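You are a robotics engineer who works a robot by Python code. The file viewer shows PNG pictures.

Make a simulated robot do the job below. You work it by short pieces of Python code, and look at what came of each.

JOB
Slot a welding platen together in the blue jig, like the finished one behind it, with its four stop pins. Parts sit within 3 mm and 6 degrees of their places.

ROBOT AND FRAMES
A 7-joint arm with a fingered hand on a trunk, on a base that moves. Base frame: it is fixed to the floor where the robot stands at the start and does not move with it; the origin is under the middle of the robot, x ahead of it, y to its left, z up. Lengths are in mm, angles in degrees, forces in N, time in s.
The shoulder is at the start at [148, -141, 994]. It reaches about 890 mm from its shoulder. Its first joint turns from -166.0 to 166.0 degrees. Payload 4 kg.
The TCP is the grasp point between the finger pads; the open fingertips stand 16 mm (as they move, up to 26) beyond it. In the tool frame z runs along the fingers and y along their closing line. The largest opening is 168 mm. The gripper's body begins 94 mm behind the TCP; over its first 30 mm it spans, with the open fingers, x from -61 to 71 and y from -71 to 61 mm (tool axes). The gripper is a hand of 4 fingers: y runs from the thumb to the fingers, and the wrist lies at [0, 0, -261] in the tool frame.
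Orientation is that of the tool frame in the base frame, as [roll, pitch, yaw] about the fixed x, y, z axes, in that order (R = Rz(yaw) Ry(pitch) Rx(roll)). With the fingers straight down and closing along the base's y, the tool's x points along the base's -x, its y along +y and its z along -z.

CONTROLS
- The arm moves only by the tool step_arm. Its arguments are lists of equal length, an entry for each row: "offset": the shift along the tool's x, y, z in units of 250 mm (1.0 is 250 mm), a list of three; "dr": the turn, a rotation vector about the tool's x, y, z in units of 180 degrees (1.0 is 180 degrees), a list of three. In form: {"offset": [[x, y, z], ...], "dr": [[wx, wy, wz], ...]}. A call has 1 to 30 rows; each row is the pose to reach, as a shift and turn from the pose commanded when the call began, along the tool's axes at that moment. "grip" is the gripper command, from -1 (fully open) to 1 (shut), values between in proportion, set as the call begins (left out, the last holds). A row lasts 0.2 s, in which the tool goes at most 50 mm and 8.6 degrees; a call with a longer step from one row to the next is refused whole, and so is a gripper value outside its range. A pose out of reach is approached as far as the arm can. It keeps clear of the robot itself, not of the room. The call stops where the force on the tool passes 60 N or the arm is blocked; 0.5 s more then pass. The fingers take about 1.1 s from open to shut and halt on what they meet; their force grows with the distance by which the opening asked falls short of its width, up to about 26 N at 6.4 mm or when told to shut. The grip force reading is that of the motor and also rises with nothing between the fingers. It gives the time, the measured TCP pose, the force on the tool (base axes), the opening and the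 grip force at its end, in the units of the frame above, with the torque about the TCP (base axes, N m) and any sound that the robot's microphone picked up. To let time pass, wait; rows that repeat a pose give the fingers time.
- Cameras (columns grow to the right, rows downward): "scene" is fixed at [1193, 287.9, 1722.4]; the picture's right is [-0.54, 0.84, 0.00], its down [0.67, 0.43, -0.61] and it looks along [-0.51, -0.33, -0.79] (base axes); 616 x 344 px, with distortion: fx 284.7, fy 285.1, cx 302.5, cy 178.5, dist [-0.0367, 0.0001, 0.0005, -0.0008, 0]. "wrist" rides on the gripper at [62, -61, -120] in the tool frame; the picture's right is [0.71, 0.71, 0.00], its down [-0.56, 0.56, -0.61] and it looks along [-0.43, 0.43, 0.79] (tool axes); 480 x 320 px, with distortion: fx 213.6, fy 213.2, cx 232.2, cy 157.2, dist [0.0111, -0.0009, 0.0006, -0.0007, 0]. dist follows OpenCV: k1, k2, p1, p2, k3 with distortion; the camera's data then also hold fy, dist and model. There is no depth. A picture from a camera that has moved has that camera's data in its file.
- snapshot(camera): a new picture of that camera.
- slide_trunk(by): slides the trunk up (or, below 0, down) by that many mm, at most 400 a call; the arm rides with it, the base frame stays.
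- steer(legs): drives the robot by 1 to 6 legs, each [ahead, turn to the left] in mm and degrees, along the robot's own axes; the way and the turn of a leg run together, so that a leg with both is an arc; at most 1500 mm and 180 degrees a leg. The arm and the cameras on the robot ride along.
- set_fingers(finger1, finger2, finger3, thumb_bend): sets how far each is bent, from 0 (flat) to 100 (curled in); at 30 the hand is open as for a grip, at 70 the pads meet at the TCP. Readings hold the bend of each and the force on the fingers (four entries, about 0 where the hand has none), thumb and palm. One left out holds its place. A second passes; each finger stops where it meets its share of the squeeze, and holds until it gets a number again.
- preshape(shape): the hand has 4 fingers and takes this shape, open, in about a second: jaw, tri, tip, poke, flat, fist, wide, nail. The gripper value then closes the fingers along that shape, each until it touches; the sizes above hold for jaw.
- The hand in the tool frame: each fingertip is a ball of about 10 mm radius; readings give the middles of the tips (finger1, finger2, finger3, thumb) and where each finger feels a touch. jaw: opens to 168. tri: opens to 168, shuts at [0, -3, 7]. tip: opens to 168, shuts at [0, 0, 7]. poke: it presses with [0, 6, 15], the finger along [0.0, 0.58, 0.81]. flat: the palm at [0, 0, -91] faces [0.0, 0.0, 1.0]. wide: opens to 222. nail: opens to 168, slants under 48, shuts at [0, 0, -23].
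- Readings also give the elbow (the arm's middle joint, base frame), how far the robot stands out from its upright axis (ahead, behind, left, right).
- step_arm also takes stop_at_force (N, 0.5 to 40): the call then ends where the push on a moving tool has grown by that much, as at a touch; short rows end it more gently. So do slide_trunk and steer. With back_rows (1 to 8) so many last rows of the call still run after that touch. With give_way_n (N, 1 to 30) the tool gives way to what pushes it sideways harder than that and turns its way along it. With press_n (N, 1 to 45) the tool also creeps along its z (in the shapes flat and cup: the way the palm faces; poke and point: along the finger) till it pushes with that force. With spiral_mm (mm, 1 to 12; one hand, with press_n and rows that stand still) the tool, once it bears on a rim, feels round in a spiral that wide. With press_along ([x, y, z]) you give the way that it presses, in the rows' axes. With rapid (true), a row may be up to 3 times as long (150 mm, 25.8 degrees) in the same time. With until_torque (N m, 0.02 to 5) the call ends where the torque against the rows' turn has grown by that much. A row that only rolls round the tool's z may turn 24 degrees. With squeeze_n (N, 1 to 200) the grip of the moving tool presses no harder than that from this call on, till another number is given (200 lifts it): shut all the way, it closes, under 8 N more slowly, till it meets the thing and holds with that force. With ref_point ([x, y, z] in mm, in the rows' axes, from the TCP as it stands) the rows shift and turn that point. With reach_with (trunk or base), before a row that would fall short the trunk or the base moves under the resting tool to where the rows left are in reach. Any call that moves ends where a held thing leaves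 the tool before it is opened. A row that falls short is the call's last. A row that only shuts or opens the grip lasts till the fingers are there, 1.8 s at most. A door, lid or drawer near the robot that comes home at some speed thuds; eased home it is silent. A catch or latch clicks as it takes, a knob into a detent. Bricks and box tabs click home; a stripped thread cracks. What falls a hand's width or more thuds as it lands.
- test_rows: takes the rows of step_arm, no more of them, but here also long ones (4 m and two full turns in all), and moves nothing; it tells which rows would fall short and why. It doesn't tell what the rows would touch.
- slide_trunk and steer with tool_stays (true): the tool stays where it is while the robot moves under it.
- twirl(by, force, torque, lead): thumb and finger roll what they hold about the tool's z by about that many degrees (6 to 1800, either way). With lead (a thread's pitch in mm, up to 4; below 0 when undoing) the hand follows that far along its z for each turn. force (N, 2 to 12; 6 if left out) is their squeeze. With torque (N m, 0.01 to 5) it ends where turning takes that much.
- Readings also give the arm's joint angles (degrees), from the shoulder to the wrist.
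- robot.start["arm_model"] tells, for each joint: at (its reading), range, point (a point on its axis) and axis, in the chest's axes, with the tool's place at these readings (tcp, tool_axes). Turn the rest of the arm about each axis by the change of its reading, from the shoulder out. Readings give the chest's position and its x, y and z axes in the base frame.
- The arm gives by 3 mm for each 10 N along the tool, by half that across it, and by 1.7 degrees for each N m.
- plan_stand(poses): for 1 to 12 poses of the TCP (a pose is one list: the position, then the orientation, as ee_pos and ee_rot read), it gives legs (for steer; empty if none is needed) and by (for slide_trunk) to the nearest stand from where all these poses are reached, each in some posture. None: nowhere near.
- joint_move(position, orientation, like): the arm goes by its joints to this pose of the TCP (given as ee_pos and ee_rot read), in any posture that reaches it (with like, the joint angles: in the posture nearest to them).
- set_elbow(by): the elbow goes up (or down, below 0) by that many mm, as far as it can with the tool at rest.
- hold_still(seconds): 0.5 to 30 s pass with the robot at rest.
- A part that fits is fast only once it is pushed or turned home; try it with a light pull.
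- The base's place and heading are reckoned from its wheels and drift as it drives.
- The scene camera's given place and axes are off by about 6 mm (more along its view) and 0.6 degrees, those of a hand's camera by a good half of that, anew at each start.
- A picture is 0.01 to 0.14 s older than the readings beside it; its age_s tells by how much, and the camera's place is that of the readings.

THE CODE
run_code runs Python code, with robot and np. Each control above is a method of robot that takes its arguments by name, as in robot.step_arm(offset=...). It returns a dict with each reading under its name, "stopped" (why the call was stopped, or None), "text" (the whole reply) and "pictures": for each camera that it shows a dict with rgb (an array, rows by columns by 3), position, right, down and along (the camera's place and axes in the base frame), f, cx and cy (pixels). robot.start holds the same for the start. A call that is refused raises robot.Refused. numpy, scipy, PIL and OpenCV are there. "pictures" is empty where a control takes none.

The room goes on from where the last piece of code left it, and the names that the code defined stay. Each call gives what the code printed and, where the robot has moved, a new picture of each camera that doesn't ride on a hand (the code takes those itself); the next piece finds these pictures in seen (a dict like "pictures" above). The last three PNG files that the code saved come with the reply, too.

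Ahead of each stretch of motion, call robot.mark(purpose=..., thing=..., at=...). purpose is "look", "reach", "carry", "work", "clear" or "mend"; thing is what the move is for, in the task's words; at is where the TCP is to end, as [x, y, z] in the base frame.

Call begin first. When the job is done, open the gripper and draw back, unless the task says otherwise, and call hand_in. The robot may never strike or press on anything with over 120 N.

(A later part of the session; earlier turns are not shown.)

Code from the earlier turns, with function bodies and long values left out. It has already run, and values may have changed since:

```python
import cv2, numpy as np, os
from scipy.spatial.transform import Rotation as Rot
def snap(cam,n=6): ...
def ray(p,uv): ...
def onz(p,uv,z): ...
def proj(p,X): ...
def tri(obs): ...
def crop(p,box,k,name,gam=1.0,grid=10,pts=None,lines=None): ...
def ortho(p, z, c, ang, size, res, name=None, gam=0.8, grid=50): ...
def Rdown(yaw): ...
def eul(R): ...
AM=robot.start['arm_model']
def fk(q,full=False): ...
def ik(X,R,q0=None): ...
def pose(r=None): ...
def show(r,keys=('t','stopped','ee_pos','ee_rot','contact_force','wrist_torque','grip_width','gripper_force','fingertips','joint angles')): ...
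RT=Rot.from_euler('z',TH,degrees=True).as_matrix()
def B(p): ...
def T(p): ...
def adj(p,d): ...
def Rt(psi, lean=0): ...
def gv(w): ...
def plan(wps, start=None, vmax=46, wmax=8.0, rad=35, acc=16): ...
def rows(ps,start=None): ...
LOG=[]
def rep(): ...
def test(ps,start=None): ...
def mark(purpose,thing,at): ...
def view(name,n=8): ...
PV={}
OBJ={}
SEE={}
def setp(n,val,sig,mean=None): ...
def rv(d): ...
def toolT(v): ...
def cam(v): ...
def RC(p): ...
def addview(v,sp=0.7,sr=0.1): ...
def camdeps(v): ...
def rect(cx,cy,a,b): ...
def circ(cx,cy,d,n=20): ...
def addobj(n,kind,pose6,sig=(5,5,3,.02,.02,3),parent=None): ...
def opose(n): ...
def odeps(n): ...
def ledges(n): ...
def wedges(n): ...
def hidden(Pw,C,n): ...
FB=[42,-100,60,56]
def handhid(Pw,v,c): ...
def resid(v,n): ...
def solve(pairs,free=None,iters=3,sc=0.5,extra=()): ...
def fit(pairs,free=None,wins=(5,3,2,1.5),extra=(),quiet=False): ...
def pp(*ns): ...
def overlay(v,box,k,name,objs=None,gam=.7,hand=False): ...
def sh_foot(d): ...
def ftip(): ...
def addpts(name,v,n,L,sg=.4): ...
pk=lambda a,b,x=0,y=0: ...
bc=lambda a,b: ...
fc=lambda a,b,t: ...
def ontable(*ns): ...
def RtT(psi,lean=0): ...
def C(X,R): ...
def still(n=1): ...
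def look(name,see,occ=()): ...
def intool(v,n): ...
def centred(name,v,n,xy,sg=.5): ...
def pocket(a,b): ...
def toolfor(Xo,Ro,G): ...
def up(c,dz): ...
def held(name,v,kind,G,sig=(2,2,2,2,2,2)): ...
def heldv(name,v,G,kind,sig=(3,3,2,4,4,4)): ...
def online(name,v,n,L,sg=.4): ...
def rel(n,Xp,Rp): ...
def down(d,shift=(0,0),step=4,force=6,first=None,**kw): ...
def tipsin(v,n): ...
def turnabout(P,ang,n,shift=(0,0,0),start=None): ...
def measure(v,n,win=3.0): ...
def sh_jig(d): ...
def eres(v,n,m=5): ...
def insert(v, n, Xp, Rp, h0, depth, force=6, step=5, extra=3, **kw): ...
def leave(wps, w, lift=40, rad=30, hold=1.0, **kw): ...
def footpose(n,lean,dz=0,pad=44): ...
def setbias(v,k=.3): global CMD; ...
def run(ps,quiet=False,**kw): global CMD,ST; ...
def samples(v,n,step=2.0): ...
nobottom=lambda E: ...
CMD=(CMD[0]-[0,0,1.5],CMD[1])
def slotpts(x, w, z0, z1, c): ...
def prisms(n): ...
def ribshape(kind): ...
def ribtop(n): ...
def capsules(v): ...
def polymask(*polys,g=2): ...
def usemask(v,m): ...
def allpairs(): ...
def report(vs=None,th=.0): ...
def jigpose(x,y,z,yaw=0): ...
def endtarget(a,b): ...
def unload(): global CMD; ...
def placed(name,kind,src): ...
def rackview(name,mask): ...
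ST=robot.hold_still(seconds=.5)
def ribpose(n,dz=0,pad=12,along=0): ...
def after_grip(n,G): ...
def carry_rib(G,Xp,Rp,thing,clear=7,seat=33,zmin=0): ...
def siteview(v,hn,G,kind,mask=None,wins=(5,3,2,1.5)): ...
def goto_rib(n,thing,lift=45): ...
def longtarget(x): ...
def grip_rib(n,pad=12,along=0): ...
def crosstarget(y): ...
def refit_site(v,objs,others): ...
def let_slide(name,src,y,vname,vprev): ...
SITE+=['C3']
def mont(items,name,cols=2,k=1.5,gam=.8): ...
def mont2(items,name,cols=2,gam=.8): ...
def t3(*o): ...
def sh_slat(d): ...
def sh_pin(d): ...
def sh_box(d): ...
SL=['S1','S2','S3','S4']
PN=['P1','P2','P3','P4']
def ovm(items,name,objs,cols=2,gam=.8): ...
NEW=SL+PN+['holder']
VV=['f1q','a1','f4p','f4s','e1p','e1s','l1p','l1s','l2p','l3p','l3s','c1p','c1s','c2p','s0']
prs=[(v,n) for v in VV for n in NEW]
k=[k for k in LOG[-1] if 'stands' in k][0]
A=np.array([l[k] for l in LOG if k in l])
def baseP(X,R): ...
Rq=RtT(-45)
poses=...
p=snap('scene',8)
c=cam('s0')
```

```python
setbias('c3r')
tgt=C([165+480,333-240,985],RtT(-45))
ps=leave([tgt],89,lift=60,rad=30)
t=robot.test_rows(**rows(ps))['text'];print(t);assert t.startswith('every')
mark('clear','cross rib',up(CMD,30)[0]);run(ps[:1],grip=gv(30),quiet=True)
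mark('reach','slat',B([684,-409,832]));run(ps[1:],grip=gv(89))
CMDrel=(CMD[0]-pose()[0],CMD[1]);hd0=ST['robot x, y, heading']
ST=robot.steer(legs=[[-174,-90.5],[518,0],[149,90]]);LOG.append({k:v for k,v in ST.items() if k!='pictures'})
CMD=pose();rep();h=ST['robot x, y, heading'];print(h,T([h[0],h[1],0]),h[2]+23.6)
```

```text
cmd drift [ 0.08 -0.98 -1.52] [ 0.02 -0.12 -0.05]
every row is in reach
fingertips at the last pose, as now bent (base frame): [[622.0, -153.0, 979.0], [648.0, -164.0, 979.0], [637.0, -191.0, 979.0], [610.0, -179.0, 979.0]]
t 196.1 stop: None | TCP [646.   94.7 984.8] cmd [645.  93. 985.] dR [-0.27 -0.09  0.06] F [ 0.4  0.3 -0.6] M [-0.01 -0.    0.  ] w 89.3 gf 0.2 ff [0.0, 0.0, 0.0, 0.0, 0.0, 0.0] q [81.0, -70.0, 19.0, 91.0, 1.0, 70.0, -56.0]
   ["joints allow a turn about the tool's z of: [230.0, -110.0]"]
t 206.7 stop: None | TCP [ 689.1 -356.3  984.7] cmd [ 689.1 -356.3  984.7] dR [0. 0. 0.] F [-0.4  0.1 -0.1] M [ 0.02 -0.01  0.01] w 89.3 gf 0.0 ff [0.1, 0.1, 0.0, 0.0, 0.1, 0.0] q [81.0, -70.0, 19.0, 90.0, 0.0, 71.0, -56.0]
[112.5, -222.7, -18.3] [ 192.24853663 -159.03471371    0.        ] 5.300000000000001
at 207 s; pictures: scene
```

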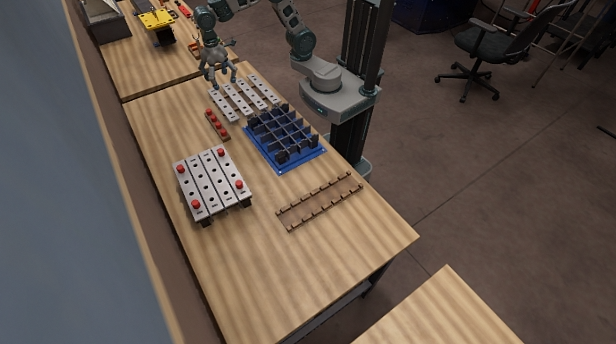

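```python
look('n0',NEW+['jig']+SITE);print(ST['text'])
overlay('n0',(0,0,480,320),3,'a.png')
```

```text
t: 206.7
ee_pos: [488.8, -602.4, 984.7]
ee_rot: [-179.9, -0.2, 116.1]
contact_force: [-0.3, 0.2, -0.1]
wrist_torque: [0.01, -0.02, 0.01]
grip_width: 89.3
gripper_force: 0.0
shape: jaw
bend: [49.0, 49.0, 49.0, 49.0]
finger forces: [0.1, 0.1, 0.0, 0.0, 0.1, 0.0]
fingertips: [[54.7, 0.2, 7.6], [0.0, 53.5, 7.2], [-54.2, 0.0, 6.6], [0.3, -53.8, 5.9]]
joint angles: [81.0, -69.7, 19.3, 90.4, 0.2, 70.7, -55.9]
elbow: [243.1, -465.0, 1309.2]
trunk travel left (down, up): [-556.0, 34.0]
robot x, y, heading: [112.5, -222.7, -18.3]
stands out: [552.0, 255.0, 267.0, 317.0]
chest position: [110.2, -221.5, 1071.9]
chest axes: [[0.9498, -0.3127, 0.0002], [0.3127, 0.9498, 0.0002], [-0.0002, -0.0001, 1.0]]
at 207 s; pictures: a.png
```

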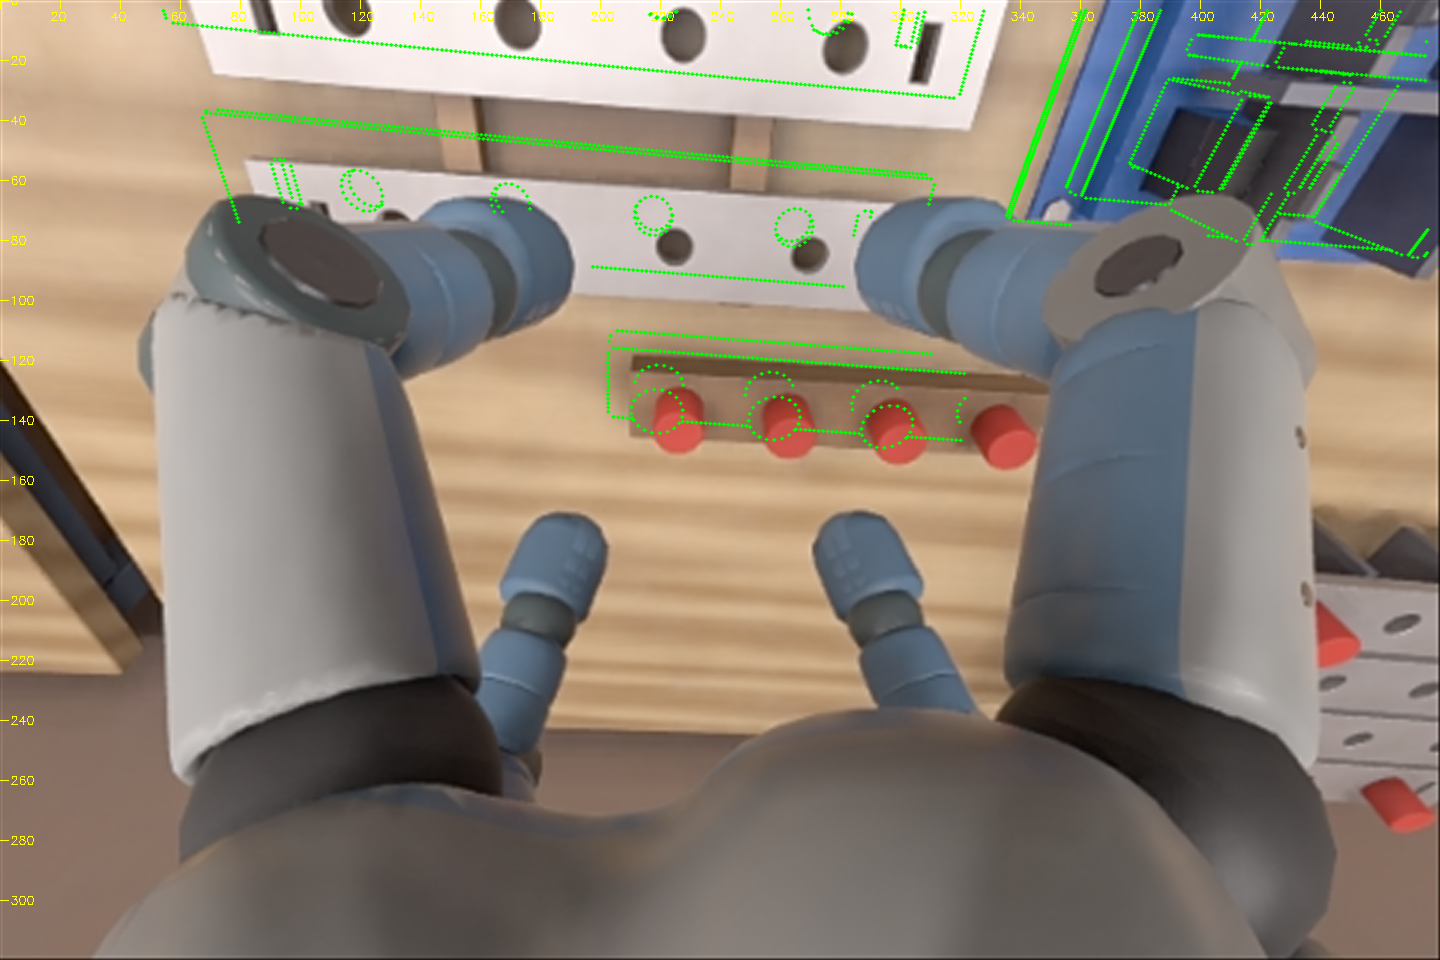

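```python
M89=polymask([(46,112),(61,95),(62,78),(74,66),(95,65),(116,73),(140,72),(150,66),(172,66),(188,78),(192,92),(184,105),(160,118),(136,127),(161,228),(166,200),(168,188),(178,171),(195,170),(203,182),(198,200),(189,218),(180,252),(176,266),(200,272),(228,264),(250,246),(280,237),(296,236),(287,218),(274,196),(270,180),(280,170),(294,171),(308,194),(317,214),(325,236),(334,226),(348,128),(320,117),(295,107),(284,92),(288,76),(304,65),(325,66),(336,72),(372,72),(400,64),(415,67),(427,80),(428,95),(439,116),(440,255),(446,285),(440,320),(28,320),(58,283),(62,262),(55,250),(50,130)])
usemask('n0',M89)
WORLD=['jig']+NEW
def shiftworld(ang,t):
    Rz=Rot.from_euler('z',ang,degrees=True).as_matrix()
    for n in WORLD:
        X,R=opose(n);x=np.r_[Rz@X+t,Rot.from_matrix(Rz@R).as_euler('xyz',degrees=True)];setp('o_'+n,x,(.7,.7,.5,.1,.1,.15) if OBJ[n]['kind']!='pin' else (.7,.7,.5,.02,.02,.01))
def op(n,p):X,R=opose(n);return X+R@np.array(p,float)
W0={n:PV['o_'+n].copy() for n in WORLD}
L=[(op('S3',[24,-145,0]),(70.7,24.3)),(op('S3',[24,145,0]),(323,43)),(op('S4',[-24,-145,0]),(81.5,53.3)),(op('S4',[0,30,0]),(224.5,82.3)),(op('S4',[0,90,0]),(269.5,85)),(op('P1',[0,0,24]),(336,149)),(op('P4',[0,0,24]),(226,143))]
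A=np.array([a for a,_ in L]);Q=np.array([onz(cam('n0'),[uv],a[2])[0] for a,uv in L])
def rigid(A,Q):
    a=A[:,:2]-A[:,:2].mean(0);q=Q[:,:2]-Q[:,:2].mean(0);ang=np.degrees(np.arctan2((a[:,0]*q[:,1]-a[:,1]*q[:,0]).sum(),(a*q).sum()))
    Rz=Rot.from_euler('z',ang,degrees=True).as_matrix();t=Q.mean(0)-Rz@A.mean(0);return ang,t,np.round(Q-A@Rz.T-t,1)
ang,t,e=rigid(A,Q);print(ang,t,e);shiftworld(ang,t)
setp('v_n0',np.zeros(6),(3,3,2,.3,.3,1))
fit([('n0',n) for n in NEW+['jig']+SITE],free=['v_n0'],wins=(4,3,2,1.5));pp('v_n0')
overlay('n0',(0,0,480,320),3,'a.png')
```

```text
1.056179740073314 [ 4.64076568 -3.50403326  0.        ] [[-0.2  1.4  0. ]
 [ 0.5 -0.2  0. ]
 [ 1.4  1.9  0. ]
 [ 0.9  0.2  0. ]
 [ 0.8 -0.1  0. ]
 [-1.3 -3.4  0. ]
 [-2.1  0.2  0. ]]
n0/S3:228,0.21 n0/S4:78,0.16 n0/P1:19,0.21 n0/P2:26,0.22 n0/P3:30,0.28 n0/P4:30,0.14 n0/holder:172,0.13 n0/jig:160,0.16 n0/A1:27,0.48 n0/E1:97,0.40 n0/L1:69,0.17 n0/C1:49,0.25
v_n0 [-1.17, 0.46, 1.48, -0.34, -0.01, -0.01] +- [0.15, 0.15, 0.08, 0.04, 0.04, 0.02]
at 207 s; pictures: a.png
```

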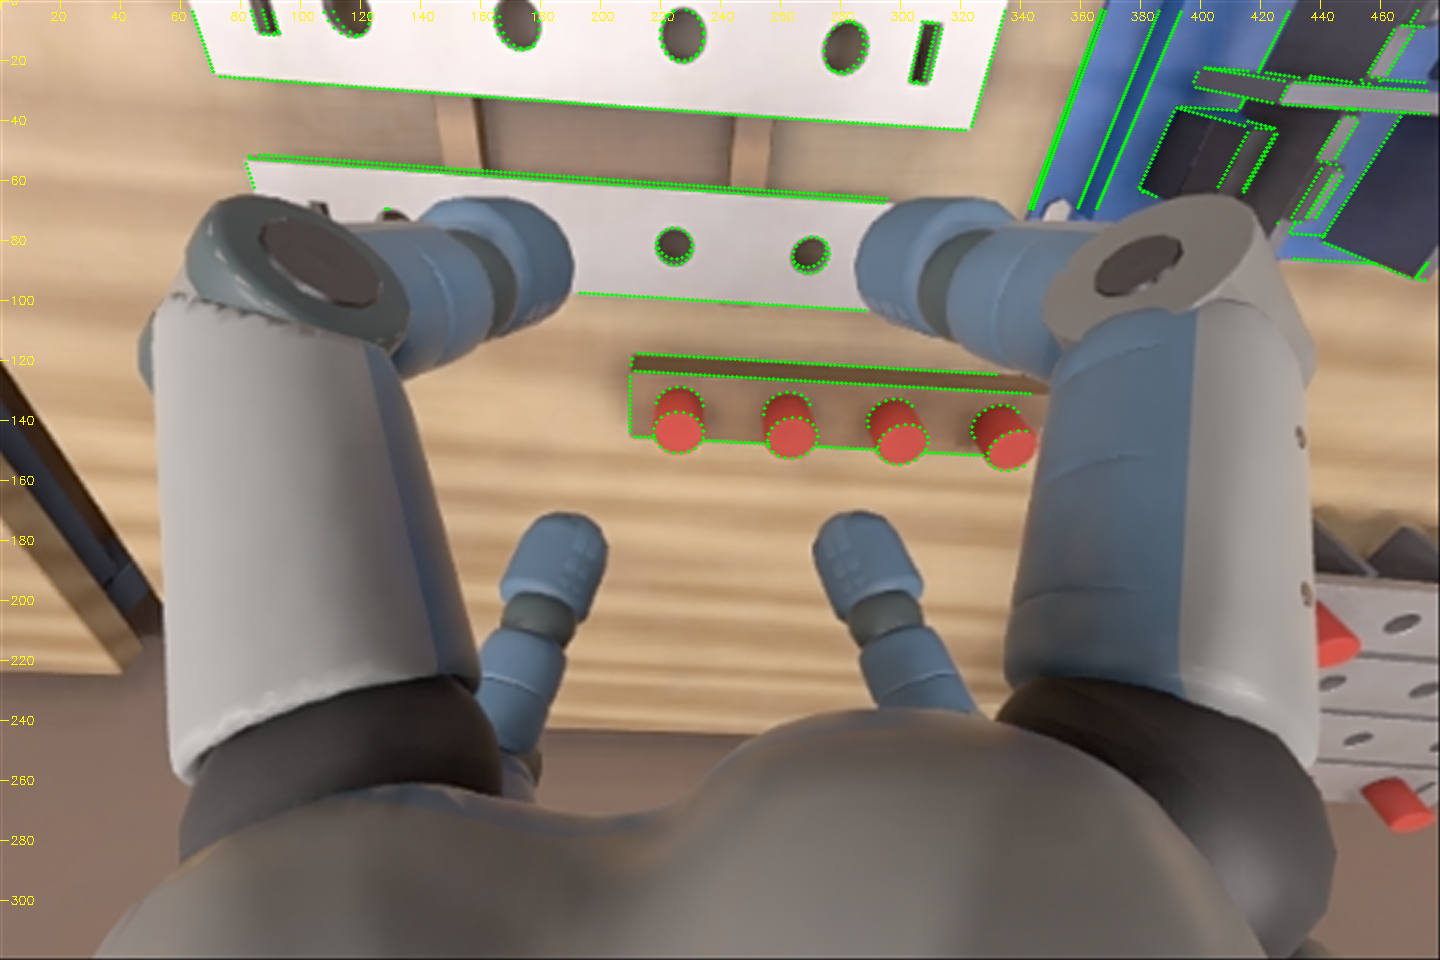

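```python
shiftworld(0,np.array([1.0,-.3,0]));PV['v_n0'][:3]+=[1.0,-.3,0]
RSL=list(SL);RPN=list(PN)
def slatpose(n,dz=0,pad=1.5):
    X,R=opose(n);return C(X+R@[1.0,0,6.5-pad]+[0,0,dz],RtT(PV['o_'+n][5]-45))
def stockview(v,mask,extra=(),occ=()):
    see=RSL+RPN+['holder']+list(extra);look(v,see,occ=occ);usemask(v,mask);setp('v_'+v,np.zeros(6),(1.5,1.5,1.2,.2,.2,.2))
    fit([(v,n) for n in see],free=['v_'+v],wins=(5,3,2,1.5));pp('v_'+v)
setbias('n0',.5)
ps=plan([slatpose('S4',70),slatpose('S4',22)],rad=25);print(robot.test_rows(**rows(ps))['text'])
mark('reach','slat',slatpose('S4')[0]);run(ps)
stockview('s4h',M89);print(np.round(intool('s4h','S4')[0],1))
overlay('s4h',(0,0,480,320),3,'a.png')
```

```text
cmd drift [-0.34 -0.44  0.81] [-0.4   0.02 -0.  ]
every row is in reach
fingertips at the last pose, as now bent (base frame): [[460.0, -596.0, 845.0], [530.0, -626.0, 845.0], [501.0, -696.0, 844.0], [430.0, -667.0, 845.0]]
t 208.4 stop: None | TCP [ 699.8 -400.2  852.2] cmd [ 698.5 -400.1  852.1] dR [ 0.08  0.02 -0.22] F [ 0.   0.4 -0.4] M [-0.01 -0.01 -0.02] w 89.3 gf 0.1 ff [0.0, 0.0, 0.1, 0.0, 0.1, 0.0] q [82.0, -65.0, 35.0, 95.0, -0.0, 50.0, -57.0]
   ["joints allow a turn about the tool's z of: [230.0, -110.0]"]
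s4h/S3:375,0.87 s4h/S4:280,0.16 s4h/P1:15,0.30 s4h/P3:18,0.27 s4h/P4:17,0.19 s4h/holder:103,0.21
v_s4h [-0.14, -0.37, 0.38, 0.01, 0.08, 0.1] +- [0.04, 0.04, 0.04, 0.03, 0.03, 0.02]
[ 1.7 -0.4 26.6]
at 208 s; pictures: scene, a.png
```

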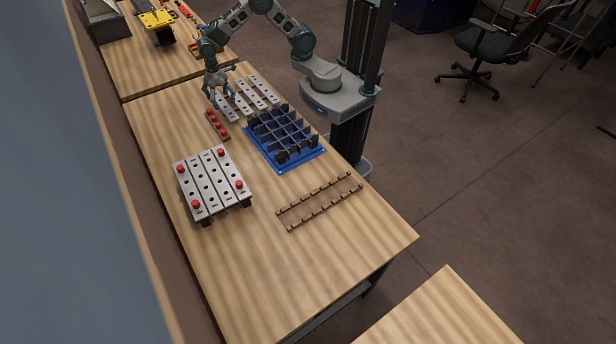

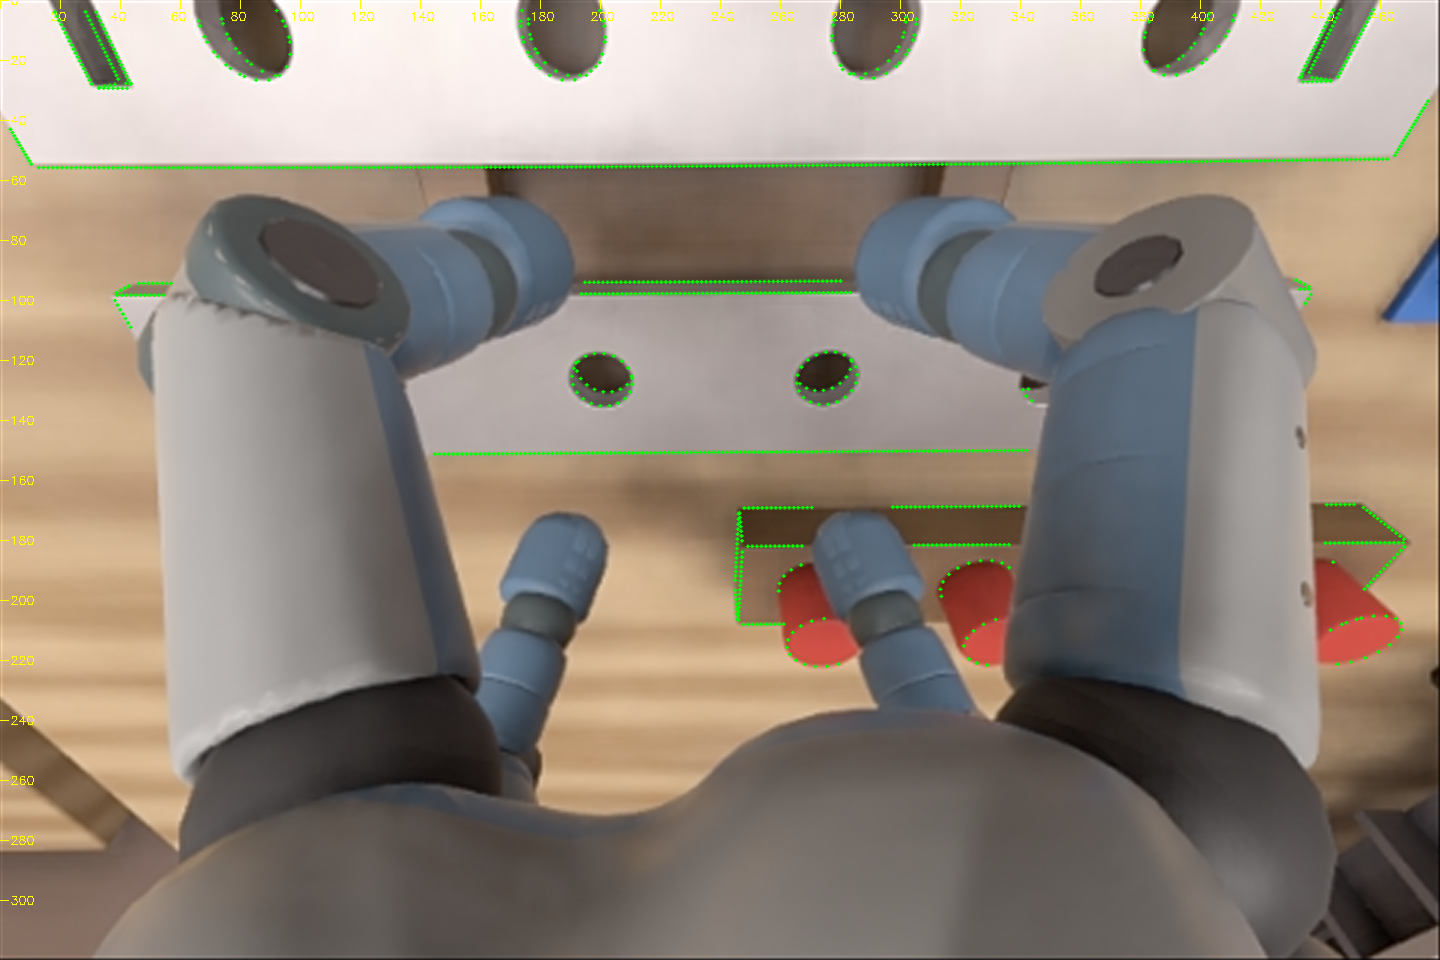

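```python
setp('d_slat',PV['d_slat'],(.5,.3,.3,.3,.3,.3,.2,.3,.3))
fit([(v,n) for v in('n0','s4h') for n in SEE[v]],free=['v_n0','v_s4h','o_S3','o_S4','d_slat']+['o_'+n for n in PN+['holder']],wins=(2,1.5,1.5));pp('v_s4h','v_n0','o_S3','o_S4','d_slat')
setbias('s4h')
run(plan([slatpose('S4',12),slatpose('S4')],rad=6),stop_at_force=5)
stockview('s4g',M89);G=intool('s4g','S4');print(np.round(G[0],1));X,R=opose('S4');print('TCP in slat',np.round(R.T@(toolT('s4g')[0]-X),1),tipsin('s4g','S4'))
overlay('s4g',(0,0,480,320),3,'a.png')
```

```text
n0/S3:225,0.09 n0/S4:76,0.11 n0/P1:18,0.13 n0/P2:16,0.14 n0/P3:30,0.12 n0/P4:30,0.09 n0/holder:172,0.12 n0/jig:160,0.18 n0/A1:27,0.34 n0/E1:96,0.26 n0/L1:66,0.13 n0/C1:49,0.08 s4h/S3:381,0.13 s4h/S4:280,0.14 s4h/P1:15,0.17 s4h/P3:15,0.16 s4h/P4:17,0.15 s4h/holder:106,0.14
v_s4h [0.54, -0.26, -0.21, 0.02, -0.19, 0.08] +- [0.2, 0.2, 0.2, 0.05, 0.09, 0.05]
v_n0 [-0.26, -0.72, 1.01, -0.06, -0.17, 0.06] +- [0.25, 0.28, 0.23, 0.06, 0.07, 0.05]
o_S3 [621.4, -401.6, 824.38, 0.06, -0.13, 1.07] +- [0.2, 0.2, 0.28, 0.06, 0.1, 0.05]
o_S4 [698.27, -400.26, 824.68, 0.11, -0.12, 1.08] +- [0.22, 0.2, 0.25, 0.06, 0.1, 0.06]
d_slat [289.82, 47.62, 7.69, 120.19, 18.96, 7.6, 30.04, 90.18, 16.74] +- [0.3, 0.11, 0.1, 0.13, 0.2, 0.09, 0.04, 0.1, 0.05]
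cmd drift [ 1.2  -0.9  -1.02] [ 0.13 -0.17 -0.09]
t 209.8 stop: None | TCP [ 699.1 -399.5  831. ] cmd [ 699.3 -400.3  829.7] dR [-0.06  0.16  0.26] F [ 0.5 -1.   0.1] M [-0.02  0.01 -0.01] w 89.3 gf 0.0 ff [0.0, 0.0, 0.1, 0.0, 0.1, 0.0] q [84.0, -67.0, 38.0, 94.0, 0.0, 48.0, -58.0]
   ["joints allow a turn about the tool's z of: [230.0, -110.0]"]
s4g/S3:316,0.15 s4g/S4:354,0.12 s4g/P1:17,0.33 s4g/P3:4,0.23 s4g/P4:13,0.28 s4g/holder:92,0.06
v_s4g [0.37, -0.67, -0.47, 0.09, -0.14, 0.08] +- [0.02, 0.03, 0.04, 0.02, 0.03, 0.01]
[ 0.4 -0.5  5.6]
TCP in slat [0.7 0.1 5.6] [[-38.1, 38.6, -1.9], [38.2, 38.1, -1.9], [39.2, -38.0, -1.1], [-37.3, -38.0, 0.0]]
at 210 s; pictures: scene, a.png
```

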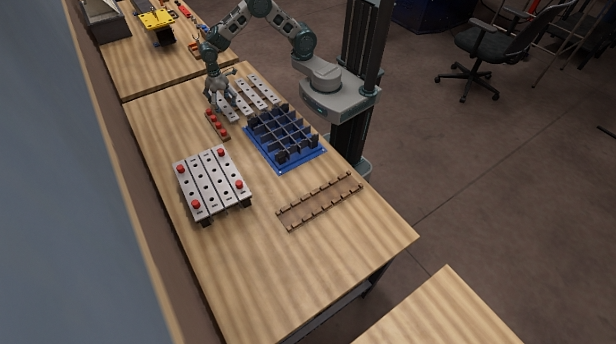

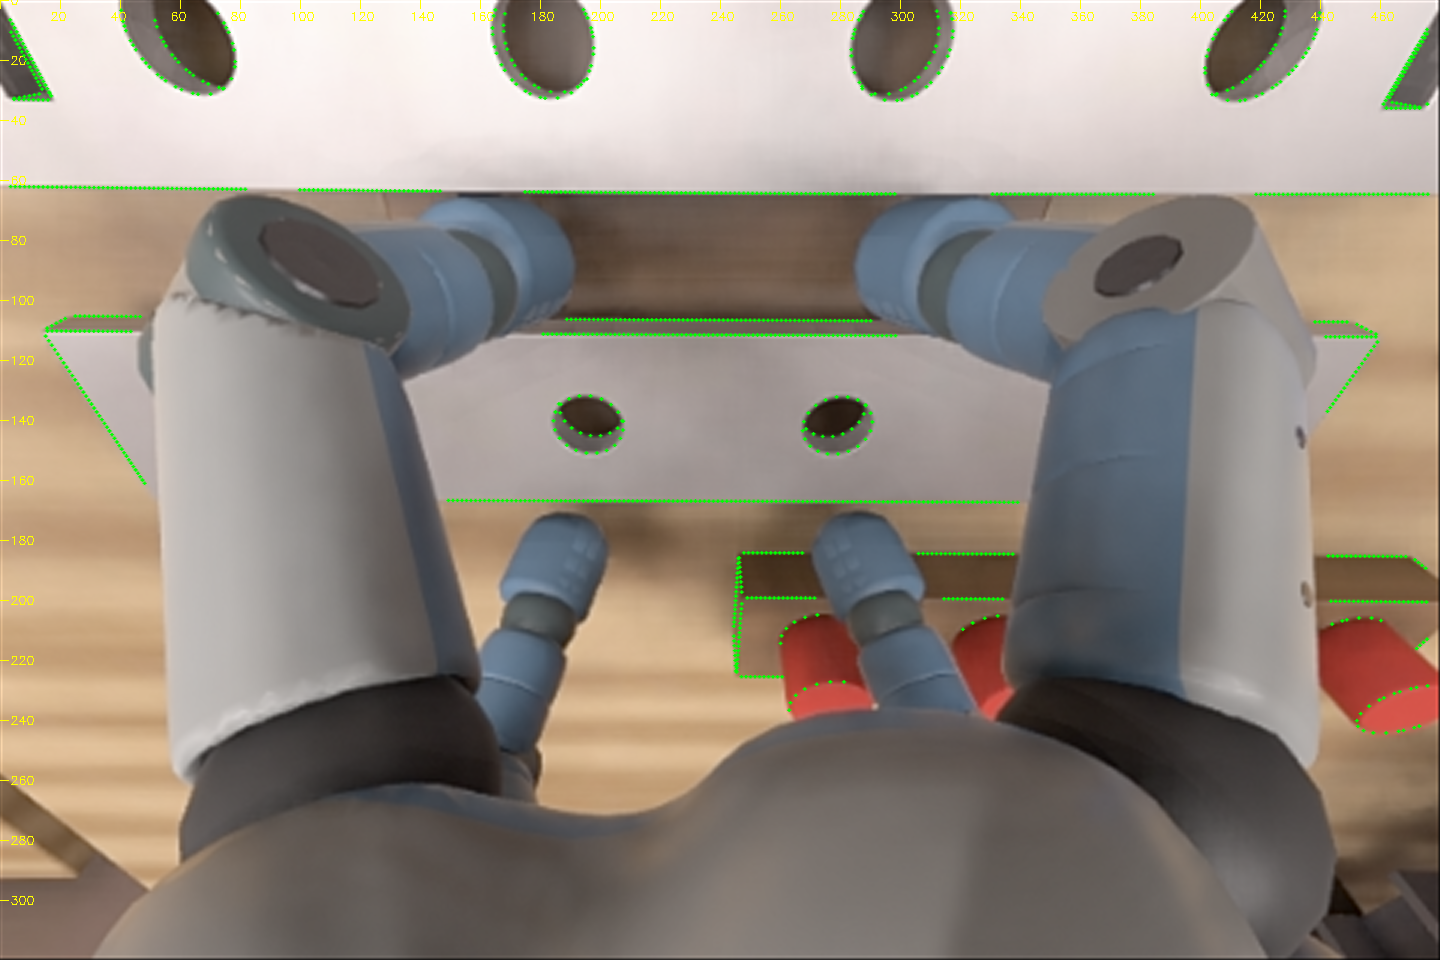

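```python
setbias('s4g',0)
run(still(2),grip=1,squeeze_n=14)
if min(np.array(ST['finger forces'])[[0,1,2,4]])<6:run(still())
print(ST['fingertips'])
RSL.remove('S4');look('s4c',RSL+RPN+['holder','S4c']);heldv('S4c','s4c',G,'slat',(1,1,1,1,1,1))
overlay('s4c',(0,0,480,320),3,'a.png')
```

```text
cmd drift [-0.31  0.07  0.62] [0.01 0.06 0.31]
t 211.5 stop: None | TCP [ 698.2 -398.6  833.8] cmd [ 698.9 -400.2  830.3] dR [-0.05 -0.12  0.26] F [-1.9 -0.1 10.1] M [ 0.02 -0.05 -0.01] w 63.8 gf 13.9 ff [16.4, 16.4, 15.0, 0.1, 15.8, 0.0] q [84.0, -67.0, 37.0, 94.0, 0.0, 48.0, -58.0]
   ['mean force: [-0.31, 0.16, 3.41]', 'touch: [[39.3, 3.3, 14.9], [4.2, 38.2, 15.2], [-38.5, -4.7, 14.7], [-5.8, -39.4, 15.0]]', "joints allow a turn about the tool's z of: [230.0, -110.0]"]
[[38.0, -0.1, 5.1], [-0.2, 38.1, 5.4], [-36.8, 0.1, 5.7], [-1.0, -39.5, 4.7]]
at 211 s; pictures: scene, a.png
```

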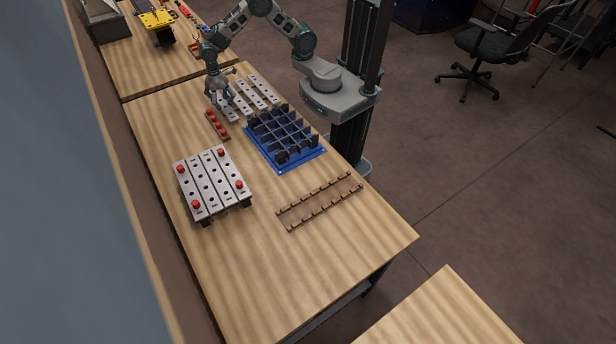

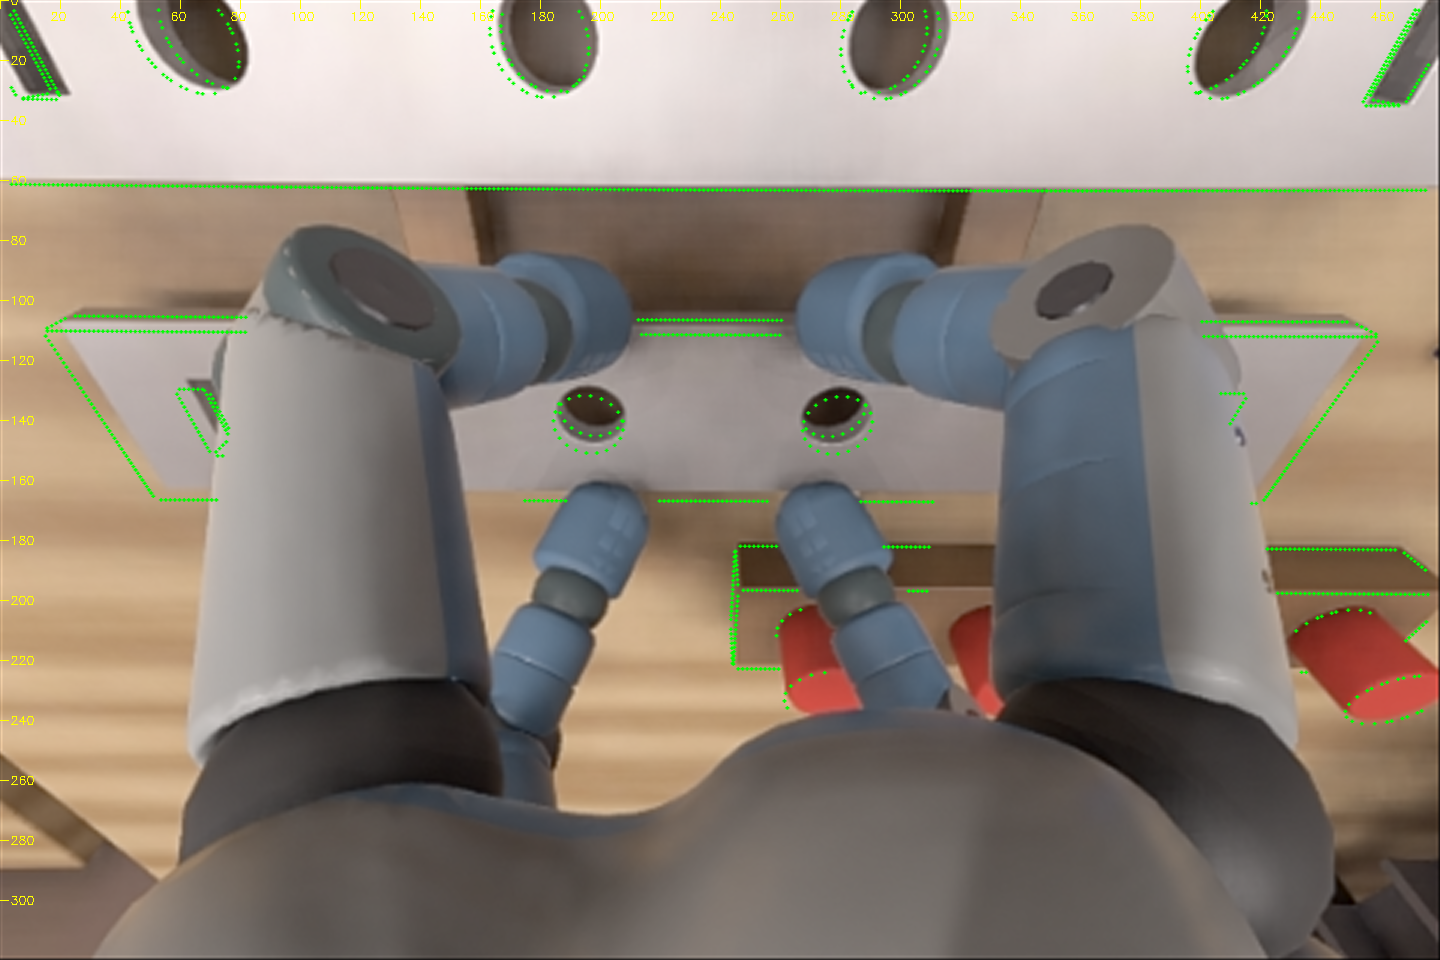

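```python
M64=polymask([(70,118),(88,94),(91,81),(104,74),(122,77),(138,87),(166,87),(175,83),(195,86),(210,100),(210,115),(198,126),(170,132),(151,137),(163,222),(168,208),(177,190),(180,178),(191,162),(206,160),(216,170),(212,188),(202,202),(197,220),(186,250),(184,268),(205,271),(228,264),(250,246),(280,237),(286,236),(276,210),(261,188),(258,172),(267,161),(284,161),(297,184),(298,200),(316,228),(328,237),(331,226),(334,137),(305,132),(277,125),(265,112),(267,97),(282,86),(300,83),(312,87),(343,87),(355,78),(378,74),(391,82),(393,94),(413,120),(433,245),(446,285),(440,320),(28,320),(58,283),(64,258),(62,245)])
usemask('s4c',M64);setp('v_s4c',np.zeros(6),(1.5,1.5,1.2,.2,.2,.2))
fit([('s4c',n) for n in RSL+RPN+['holder']],free=['v_s4c'],wins=(5,3,2,1.5))
X,R=intool('s4c','S4');heldv('S4c','s4c',(X,R),'slat',(1,1,1,1,1,1))
fit([('s4c','S4c')],free=['o_S4c'],wins=(3,2,1.5));rel('S4c',*opose('S4'));pp('o_S4c');print(tipsin('s4c','S4c'))
X,R=intool('s4c','S4c');print(np.round((np.array([[39.3, 3.3, 14.9], [4.2, 38.2, 15.2], [-38.5, -4.7, 14.7], [-5.8, -39.4, 15.0]])-X)@R,1))
mont2([('s4c',(150,70,330,220),6)],'a.png',cols=1)
overlay('s4c',(0,0,480,320),3,'b.png')
print(FB)
```

```text
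s4c/S3:368,0.15 s4c/P1:21,0.18 s4c/P3:6,0.26 s4c/P4:11,0.28 s4c/holder:106,0.16
s4c/S4c:327,0.12
offset [-0.06 -0.03  0.06] tilt [-0.02 -0.15 -0.01]
o_S4c [0.83, -0.58, 9.61, -179.75, 0.13, 135.38] +- [0.05, 0.05, 0.07, 0.04, 0.22, 0.03]
[[-26.1, 26.5, 4.4], [27.9, 26.8, 4.0], [27.3, -25.9, 4.0], [-26.0, -29.0, 5.1]]
[[-24.7  29.8  -5.4]
 [ 24.8  29.9  -5.8]
 [ 25.1 -30.6  -5. ]
 [-22.6 -32.3  -5.2]]
[42, -100, 60, 56]
at 211 s; pictures: a.png, b.png
```

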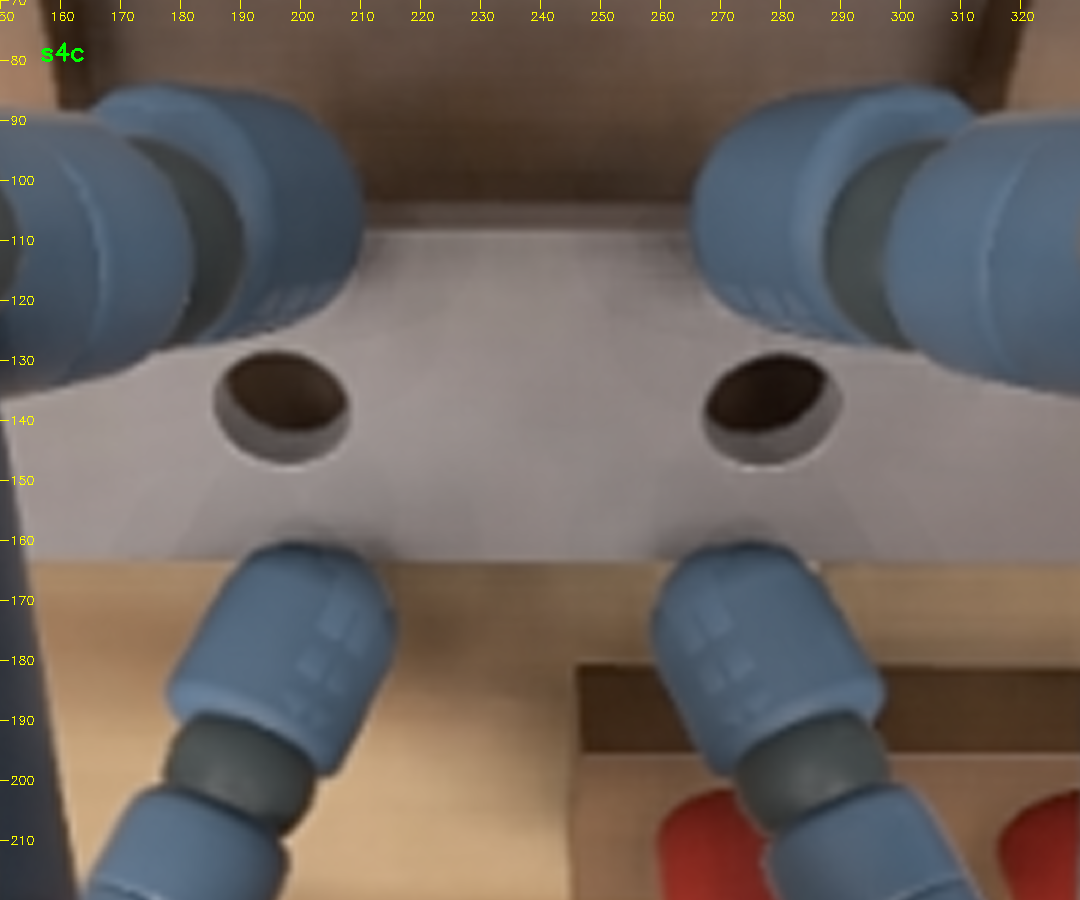

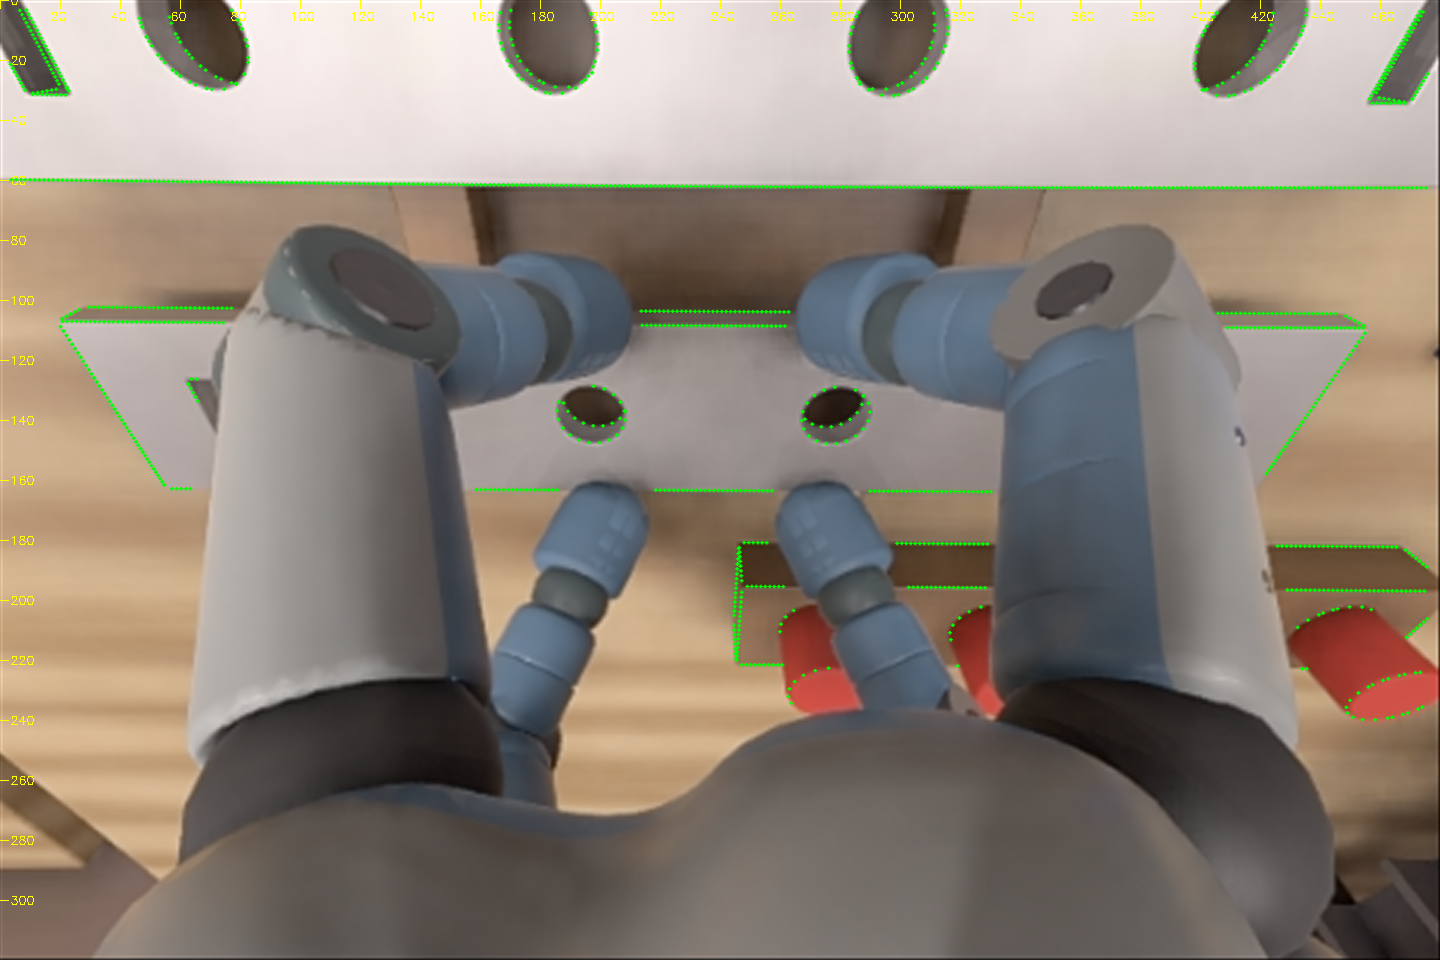

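```python
G=intool('s4c','S4c')
mark('carry','slat',B(jigpose(81,0,72)[0]))
run([up(CMD,z) for z in(4,8,13,18,18,18)])
print(ST['fingertips'])
look('s4l',RSL+RPN+['holder','S4l']);usemask('s4l',M64);heldv('S4l','s4l',G,'slat',(2,2,2,2,2,2));setp('v_s4l',np.zeros(6),(1.5,1.5,1.2,.2,.2,.2))
fit([('s4l',n) for n in RSL+RPN+['holder']],free=['v_s4l'],wins=(5,3,2,1.5));fit([('s4l','S4l')],free=['o_S4l'],wins=(4,3,2,1.5));pp('o_S4l');rel('S4l',*opose('S4'));print(tipsin('s4l','S4l'))
overlay('s4l',(0,0,480,320),3,'a.png')
```

```text
t 213.0 stop: None | TCP [ 698.8 -398.3  849. ] cmd [ 698.9 -400.2  848.3] dR [-0.06  0.16  0.26] F [-0.3 -0.3 -7.5] M [ 0.   -0.01  0.01] w 62.8 gf 14.2 ff [12.8, 12.4, 12.5, 0.0, 11.9, 0.1] q [83.0, -67.0, 35.0, 94.0, 0.0, 51.0, -58.0]
   ['mean force: [-0.32, 0.72, -7.95]', 'touch: [[39.1, 5.6, 15.3], [5.0, 39.4, 15.8], [-39.0, -5.0, 16.3], [-4.5, -39.7, 16.3]]', "joints allow a turn about the tool's z of: [230.0, -110.0]"]
[[38.3, -0.6, 5.7], [0.3, 37.9, 5.8], [-36.8, 0.1, 5.7], [-0.6, -38.5, 5.3]]
s4l/S3:396,0.16 s4l/P1:25,0.23 s4l/P3:14,0.18 s4l/P4:14,0.17 s4l/holder:107,0.10
s4l/S4l:313,0.12
o_S4l [0.74, -0.55, 10.99, -180.08, 0.27, 135.35] +- [0.06, 0.06, 0.08, 0.04, 0.22, 0.03]
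offset [-0.73  0.19 12.65] tilt [-0.25  0.02  0.02]
[[-26.7, 26.4, 5.5], [27.4, 27.0, 5.1], [27.2, -25.9, 5.1], [-25.7, -27.9, 5.8]]
at 213 s; pictures: scene, a.png
```

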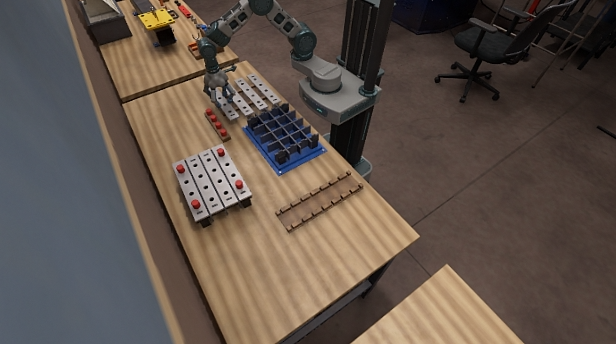

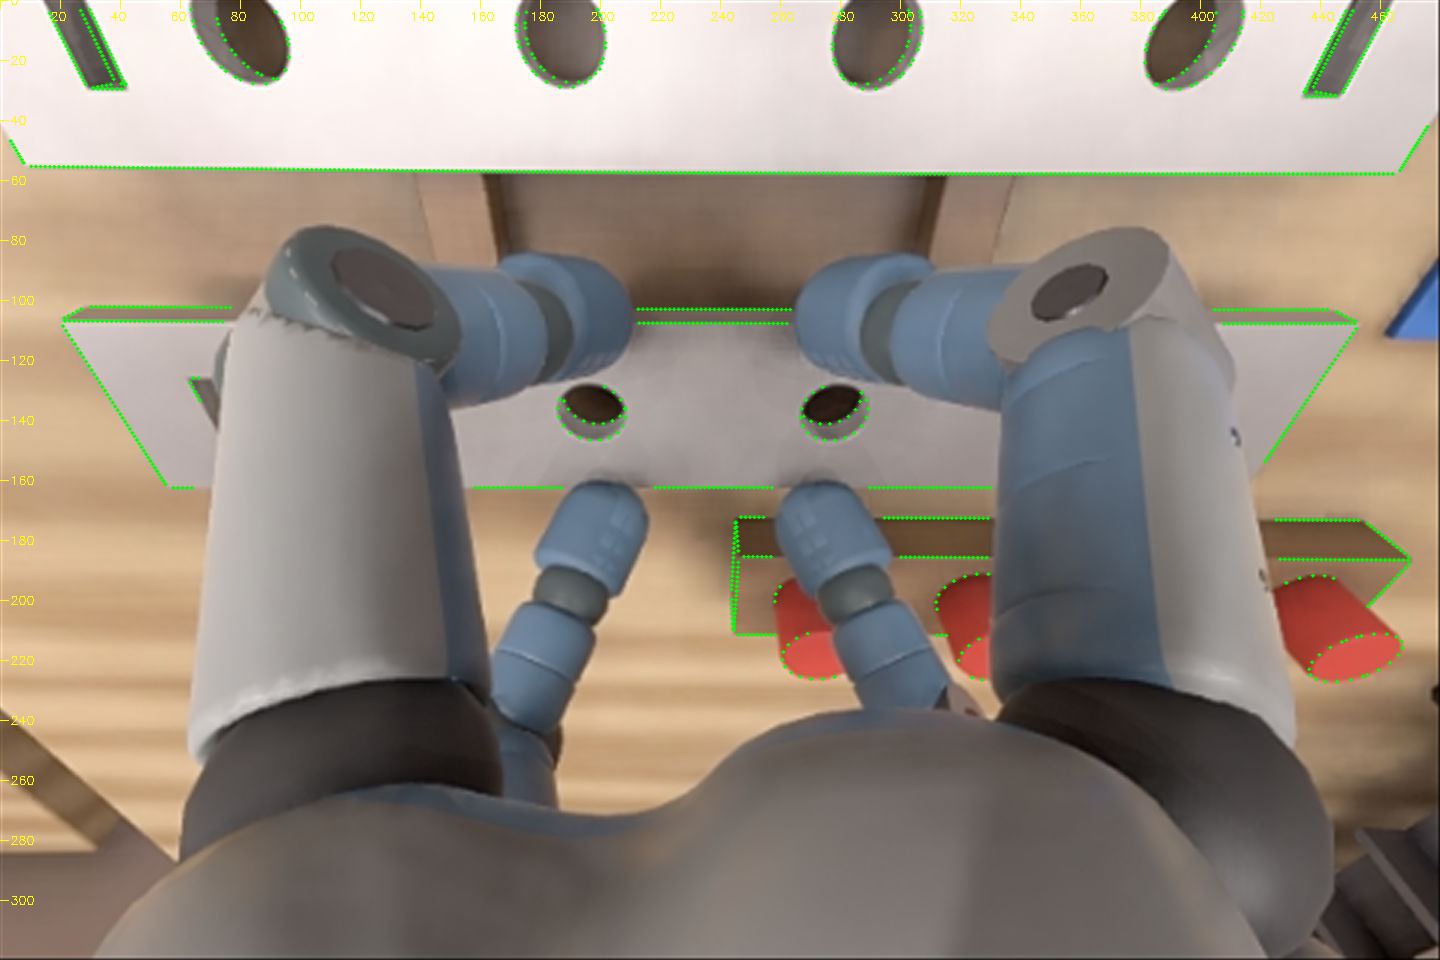

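```python
import time
def inhand(v,G,kind='slat',mask=None):
    hn=v.upper()[0]+v[1:];look(v,[hn]);usemask(v,M64 if mask is None else mask);heldv(hn,v,G,kind,(2,2,2,2,2,2));fit([(v,hn)],free=['o_'+hn],wins=(3,2,1.5));pp('o_'+hn);return intool(v,hn)
time.sleep(2.0)
G=intool('s4l','S4l');G=inhand('s4m',G)
print(robot.snapshot(camera='wrist')['text'][:300])
```

```text
s4m/S4m:314,0.12
o_S4m [0.74, -0.54, 11.0, 179.92, 0.27, 135.35] +- [0.06, 0.06, 0.08, 0.04, 0.22, 0.03]
taken
at 213 s; pictures: none, as the robot has not moved
```

```python
ST=robot.hold_still(seconds=1.5);rep()
G=inhand('s4n',G)
```

```text
t 214.5 stop: None | TCP [ 699.3 -398.6  848.4] cmd [ 698.9 -400.2  848.3] dR [-0.06  0.16  0.26] F [ 0.3  0.7 -9.2] M [ 0.01  0.01 -0.01] w 62.8 gf 13.4 ff [12.6, 12.5, 12.4, 0.0, 12.0, 0.0] q [83.0, -67.0, 35.0, 94.0, 0.0, 51.0, -58.0]
   ['mean force: [-0.01, 0.0, -7.88]', 'touch: [[38.9, 5.5, 15.6], [4.7, 39.1, 16.5], [-39.5, -5.4, 16.6], [-5.1, -40.4, 16.0]]']
s4n/S4n:313,0.12
o_S4n [0.74, -0.54, 11.01, 179.91, 0.27, 135.35] +- [0.06, 0.06, 0.08, 0.04, 0.22, 0.03]
at 214 s; pictures: scene
```

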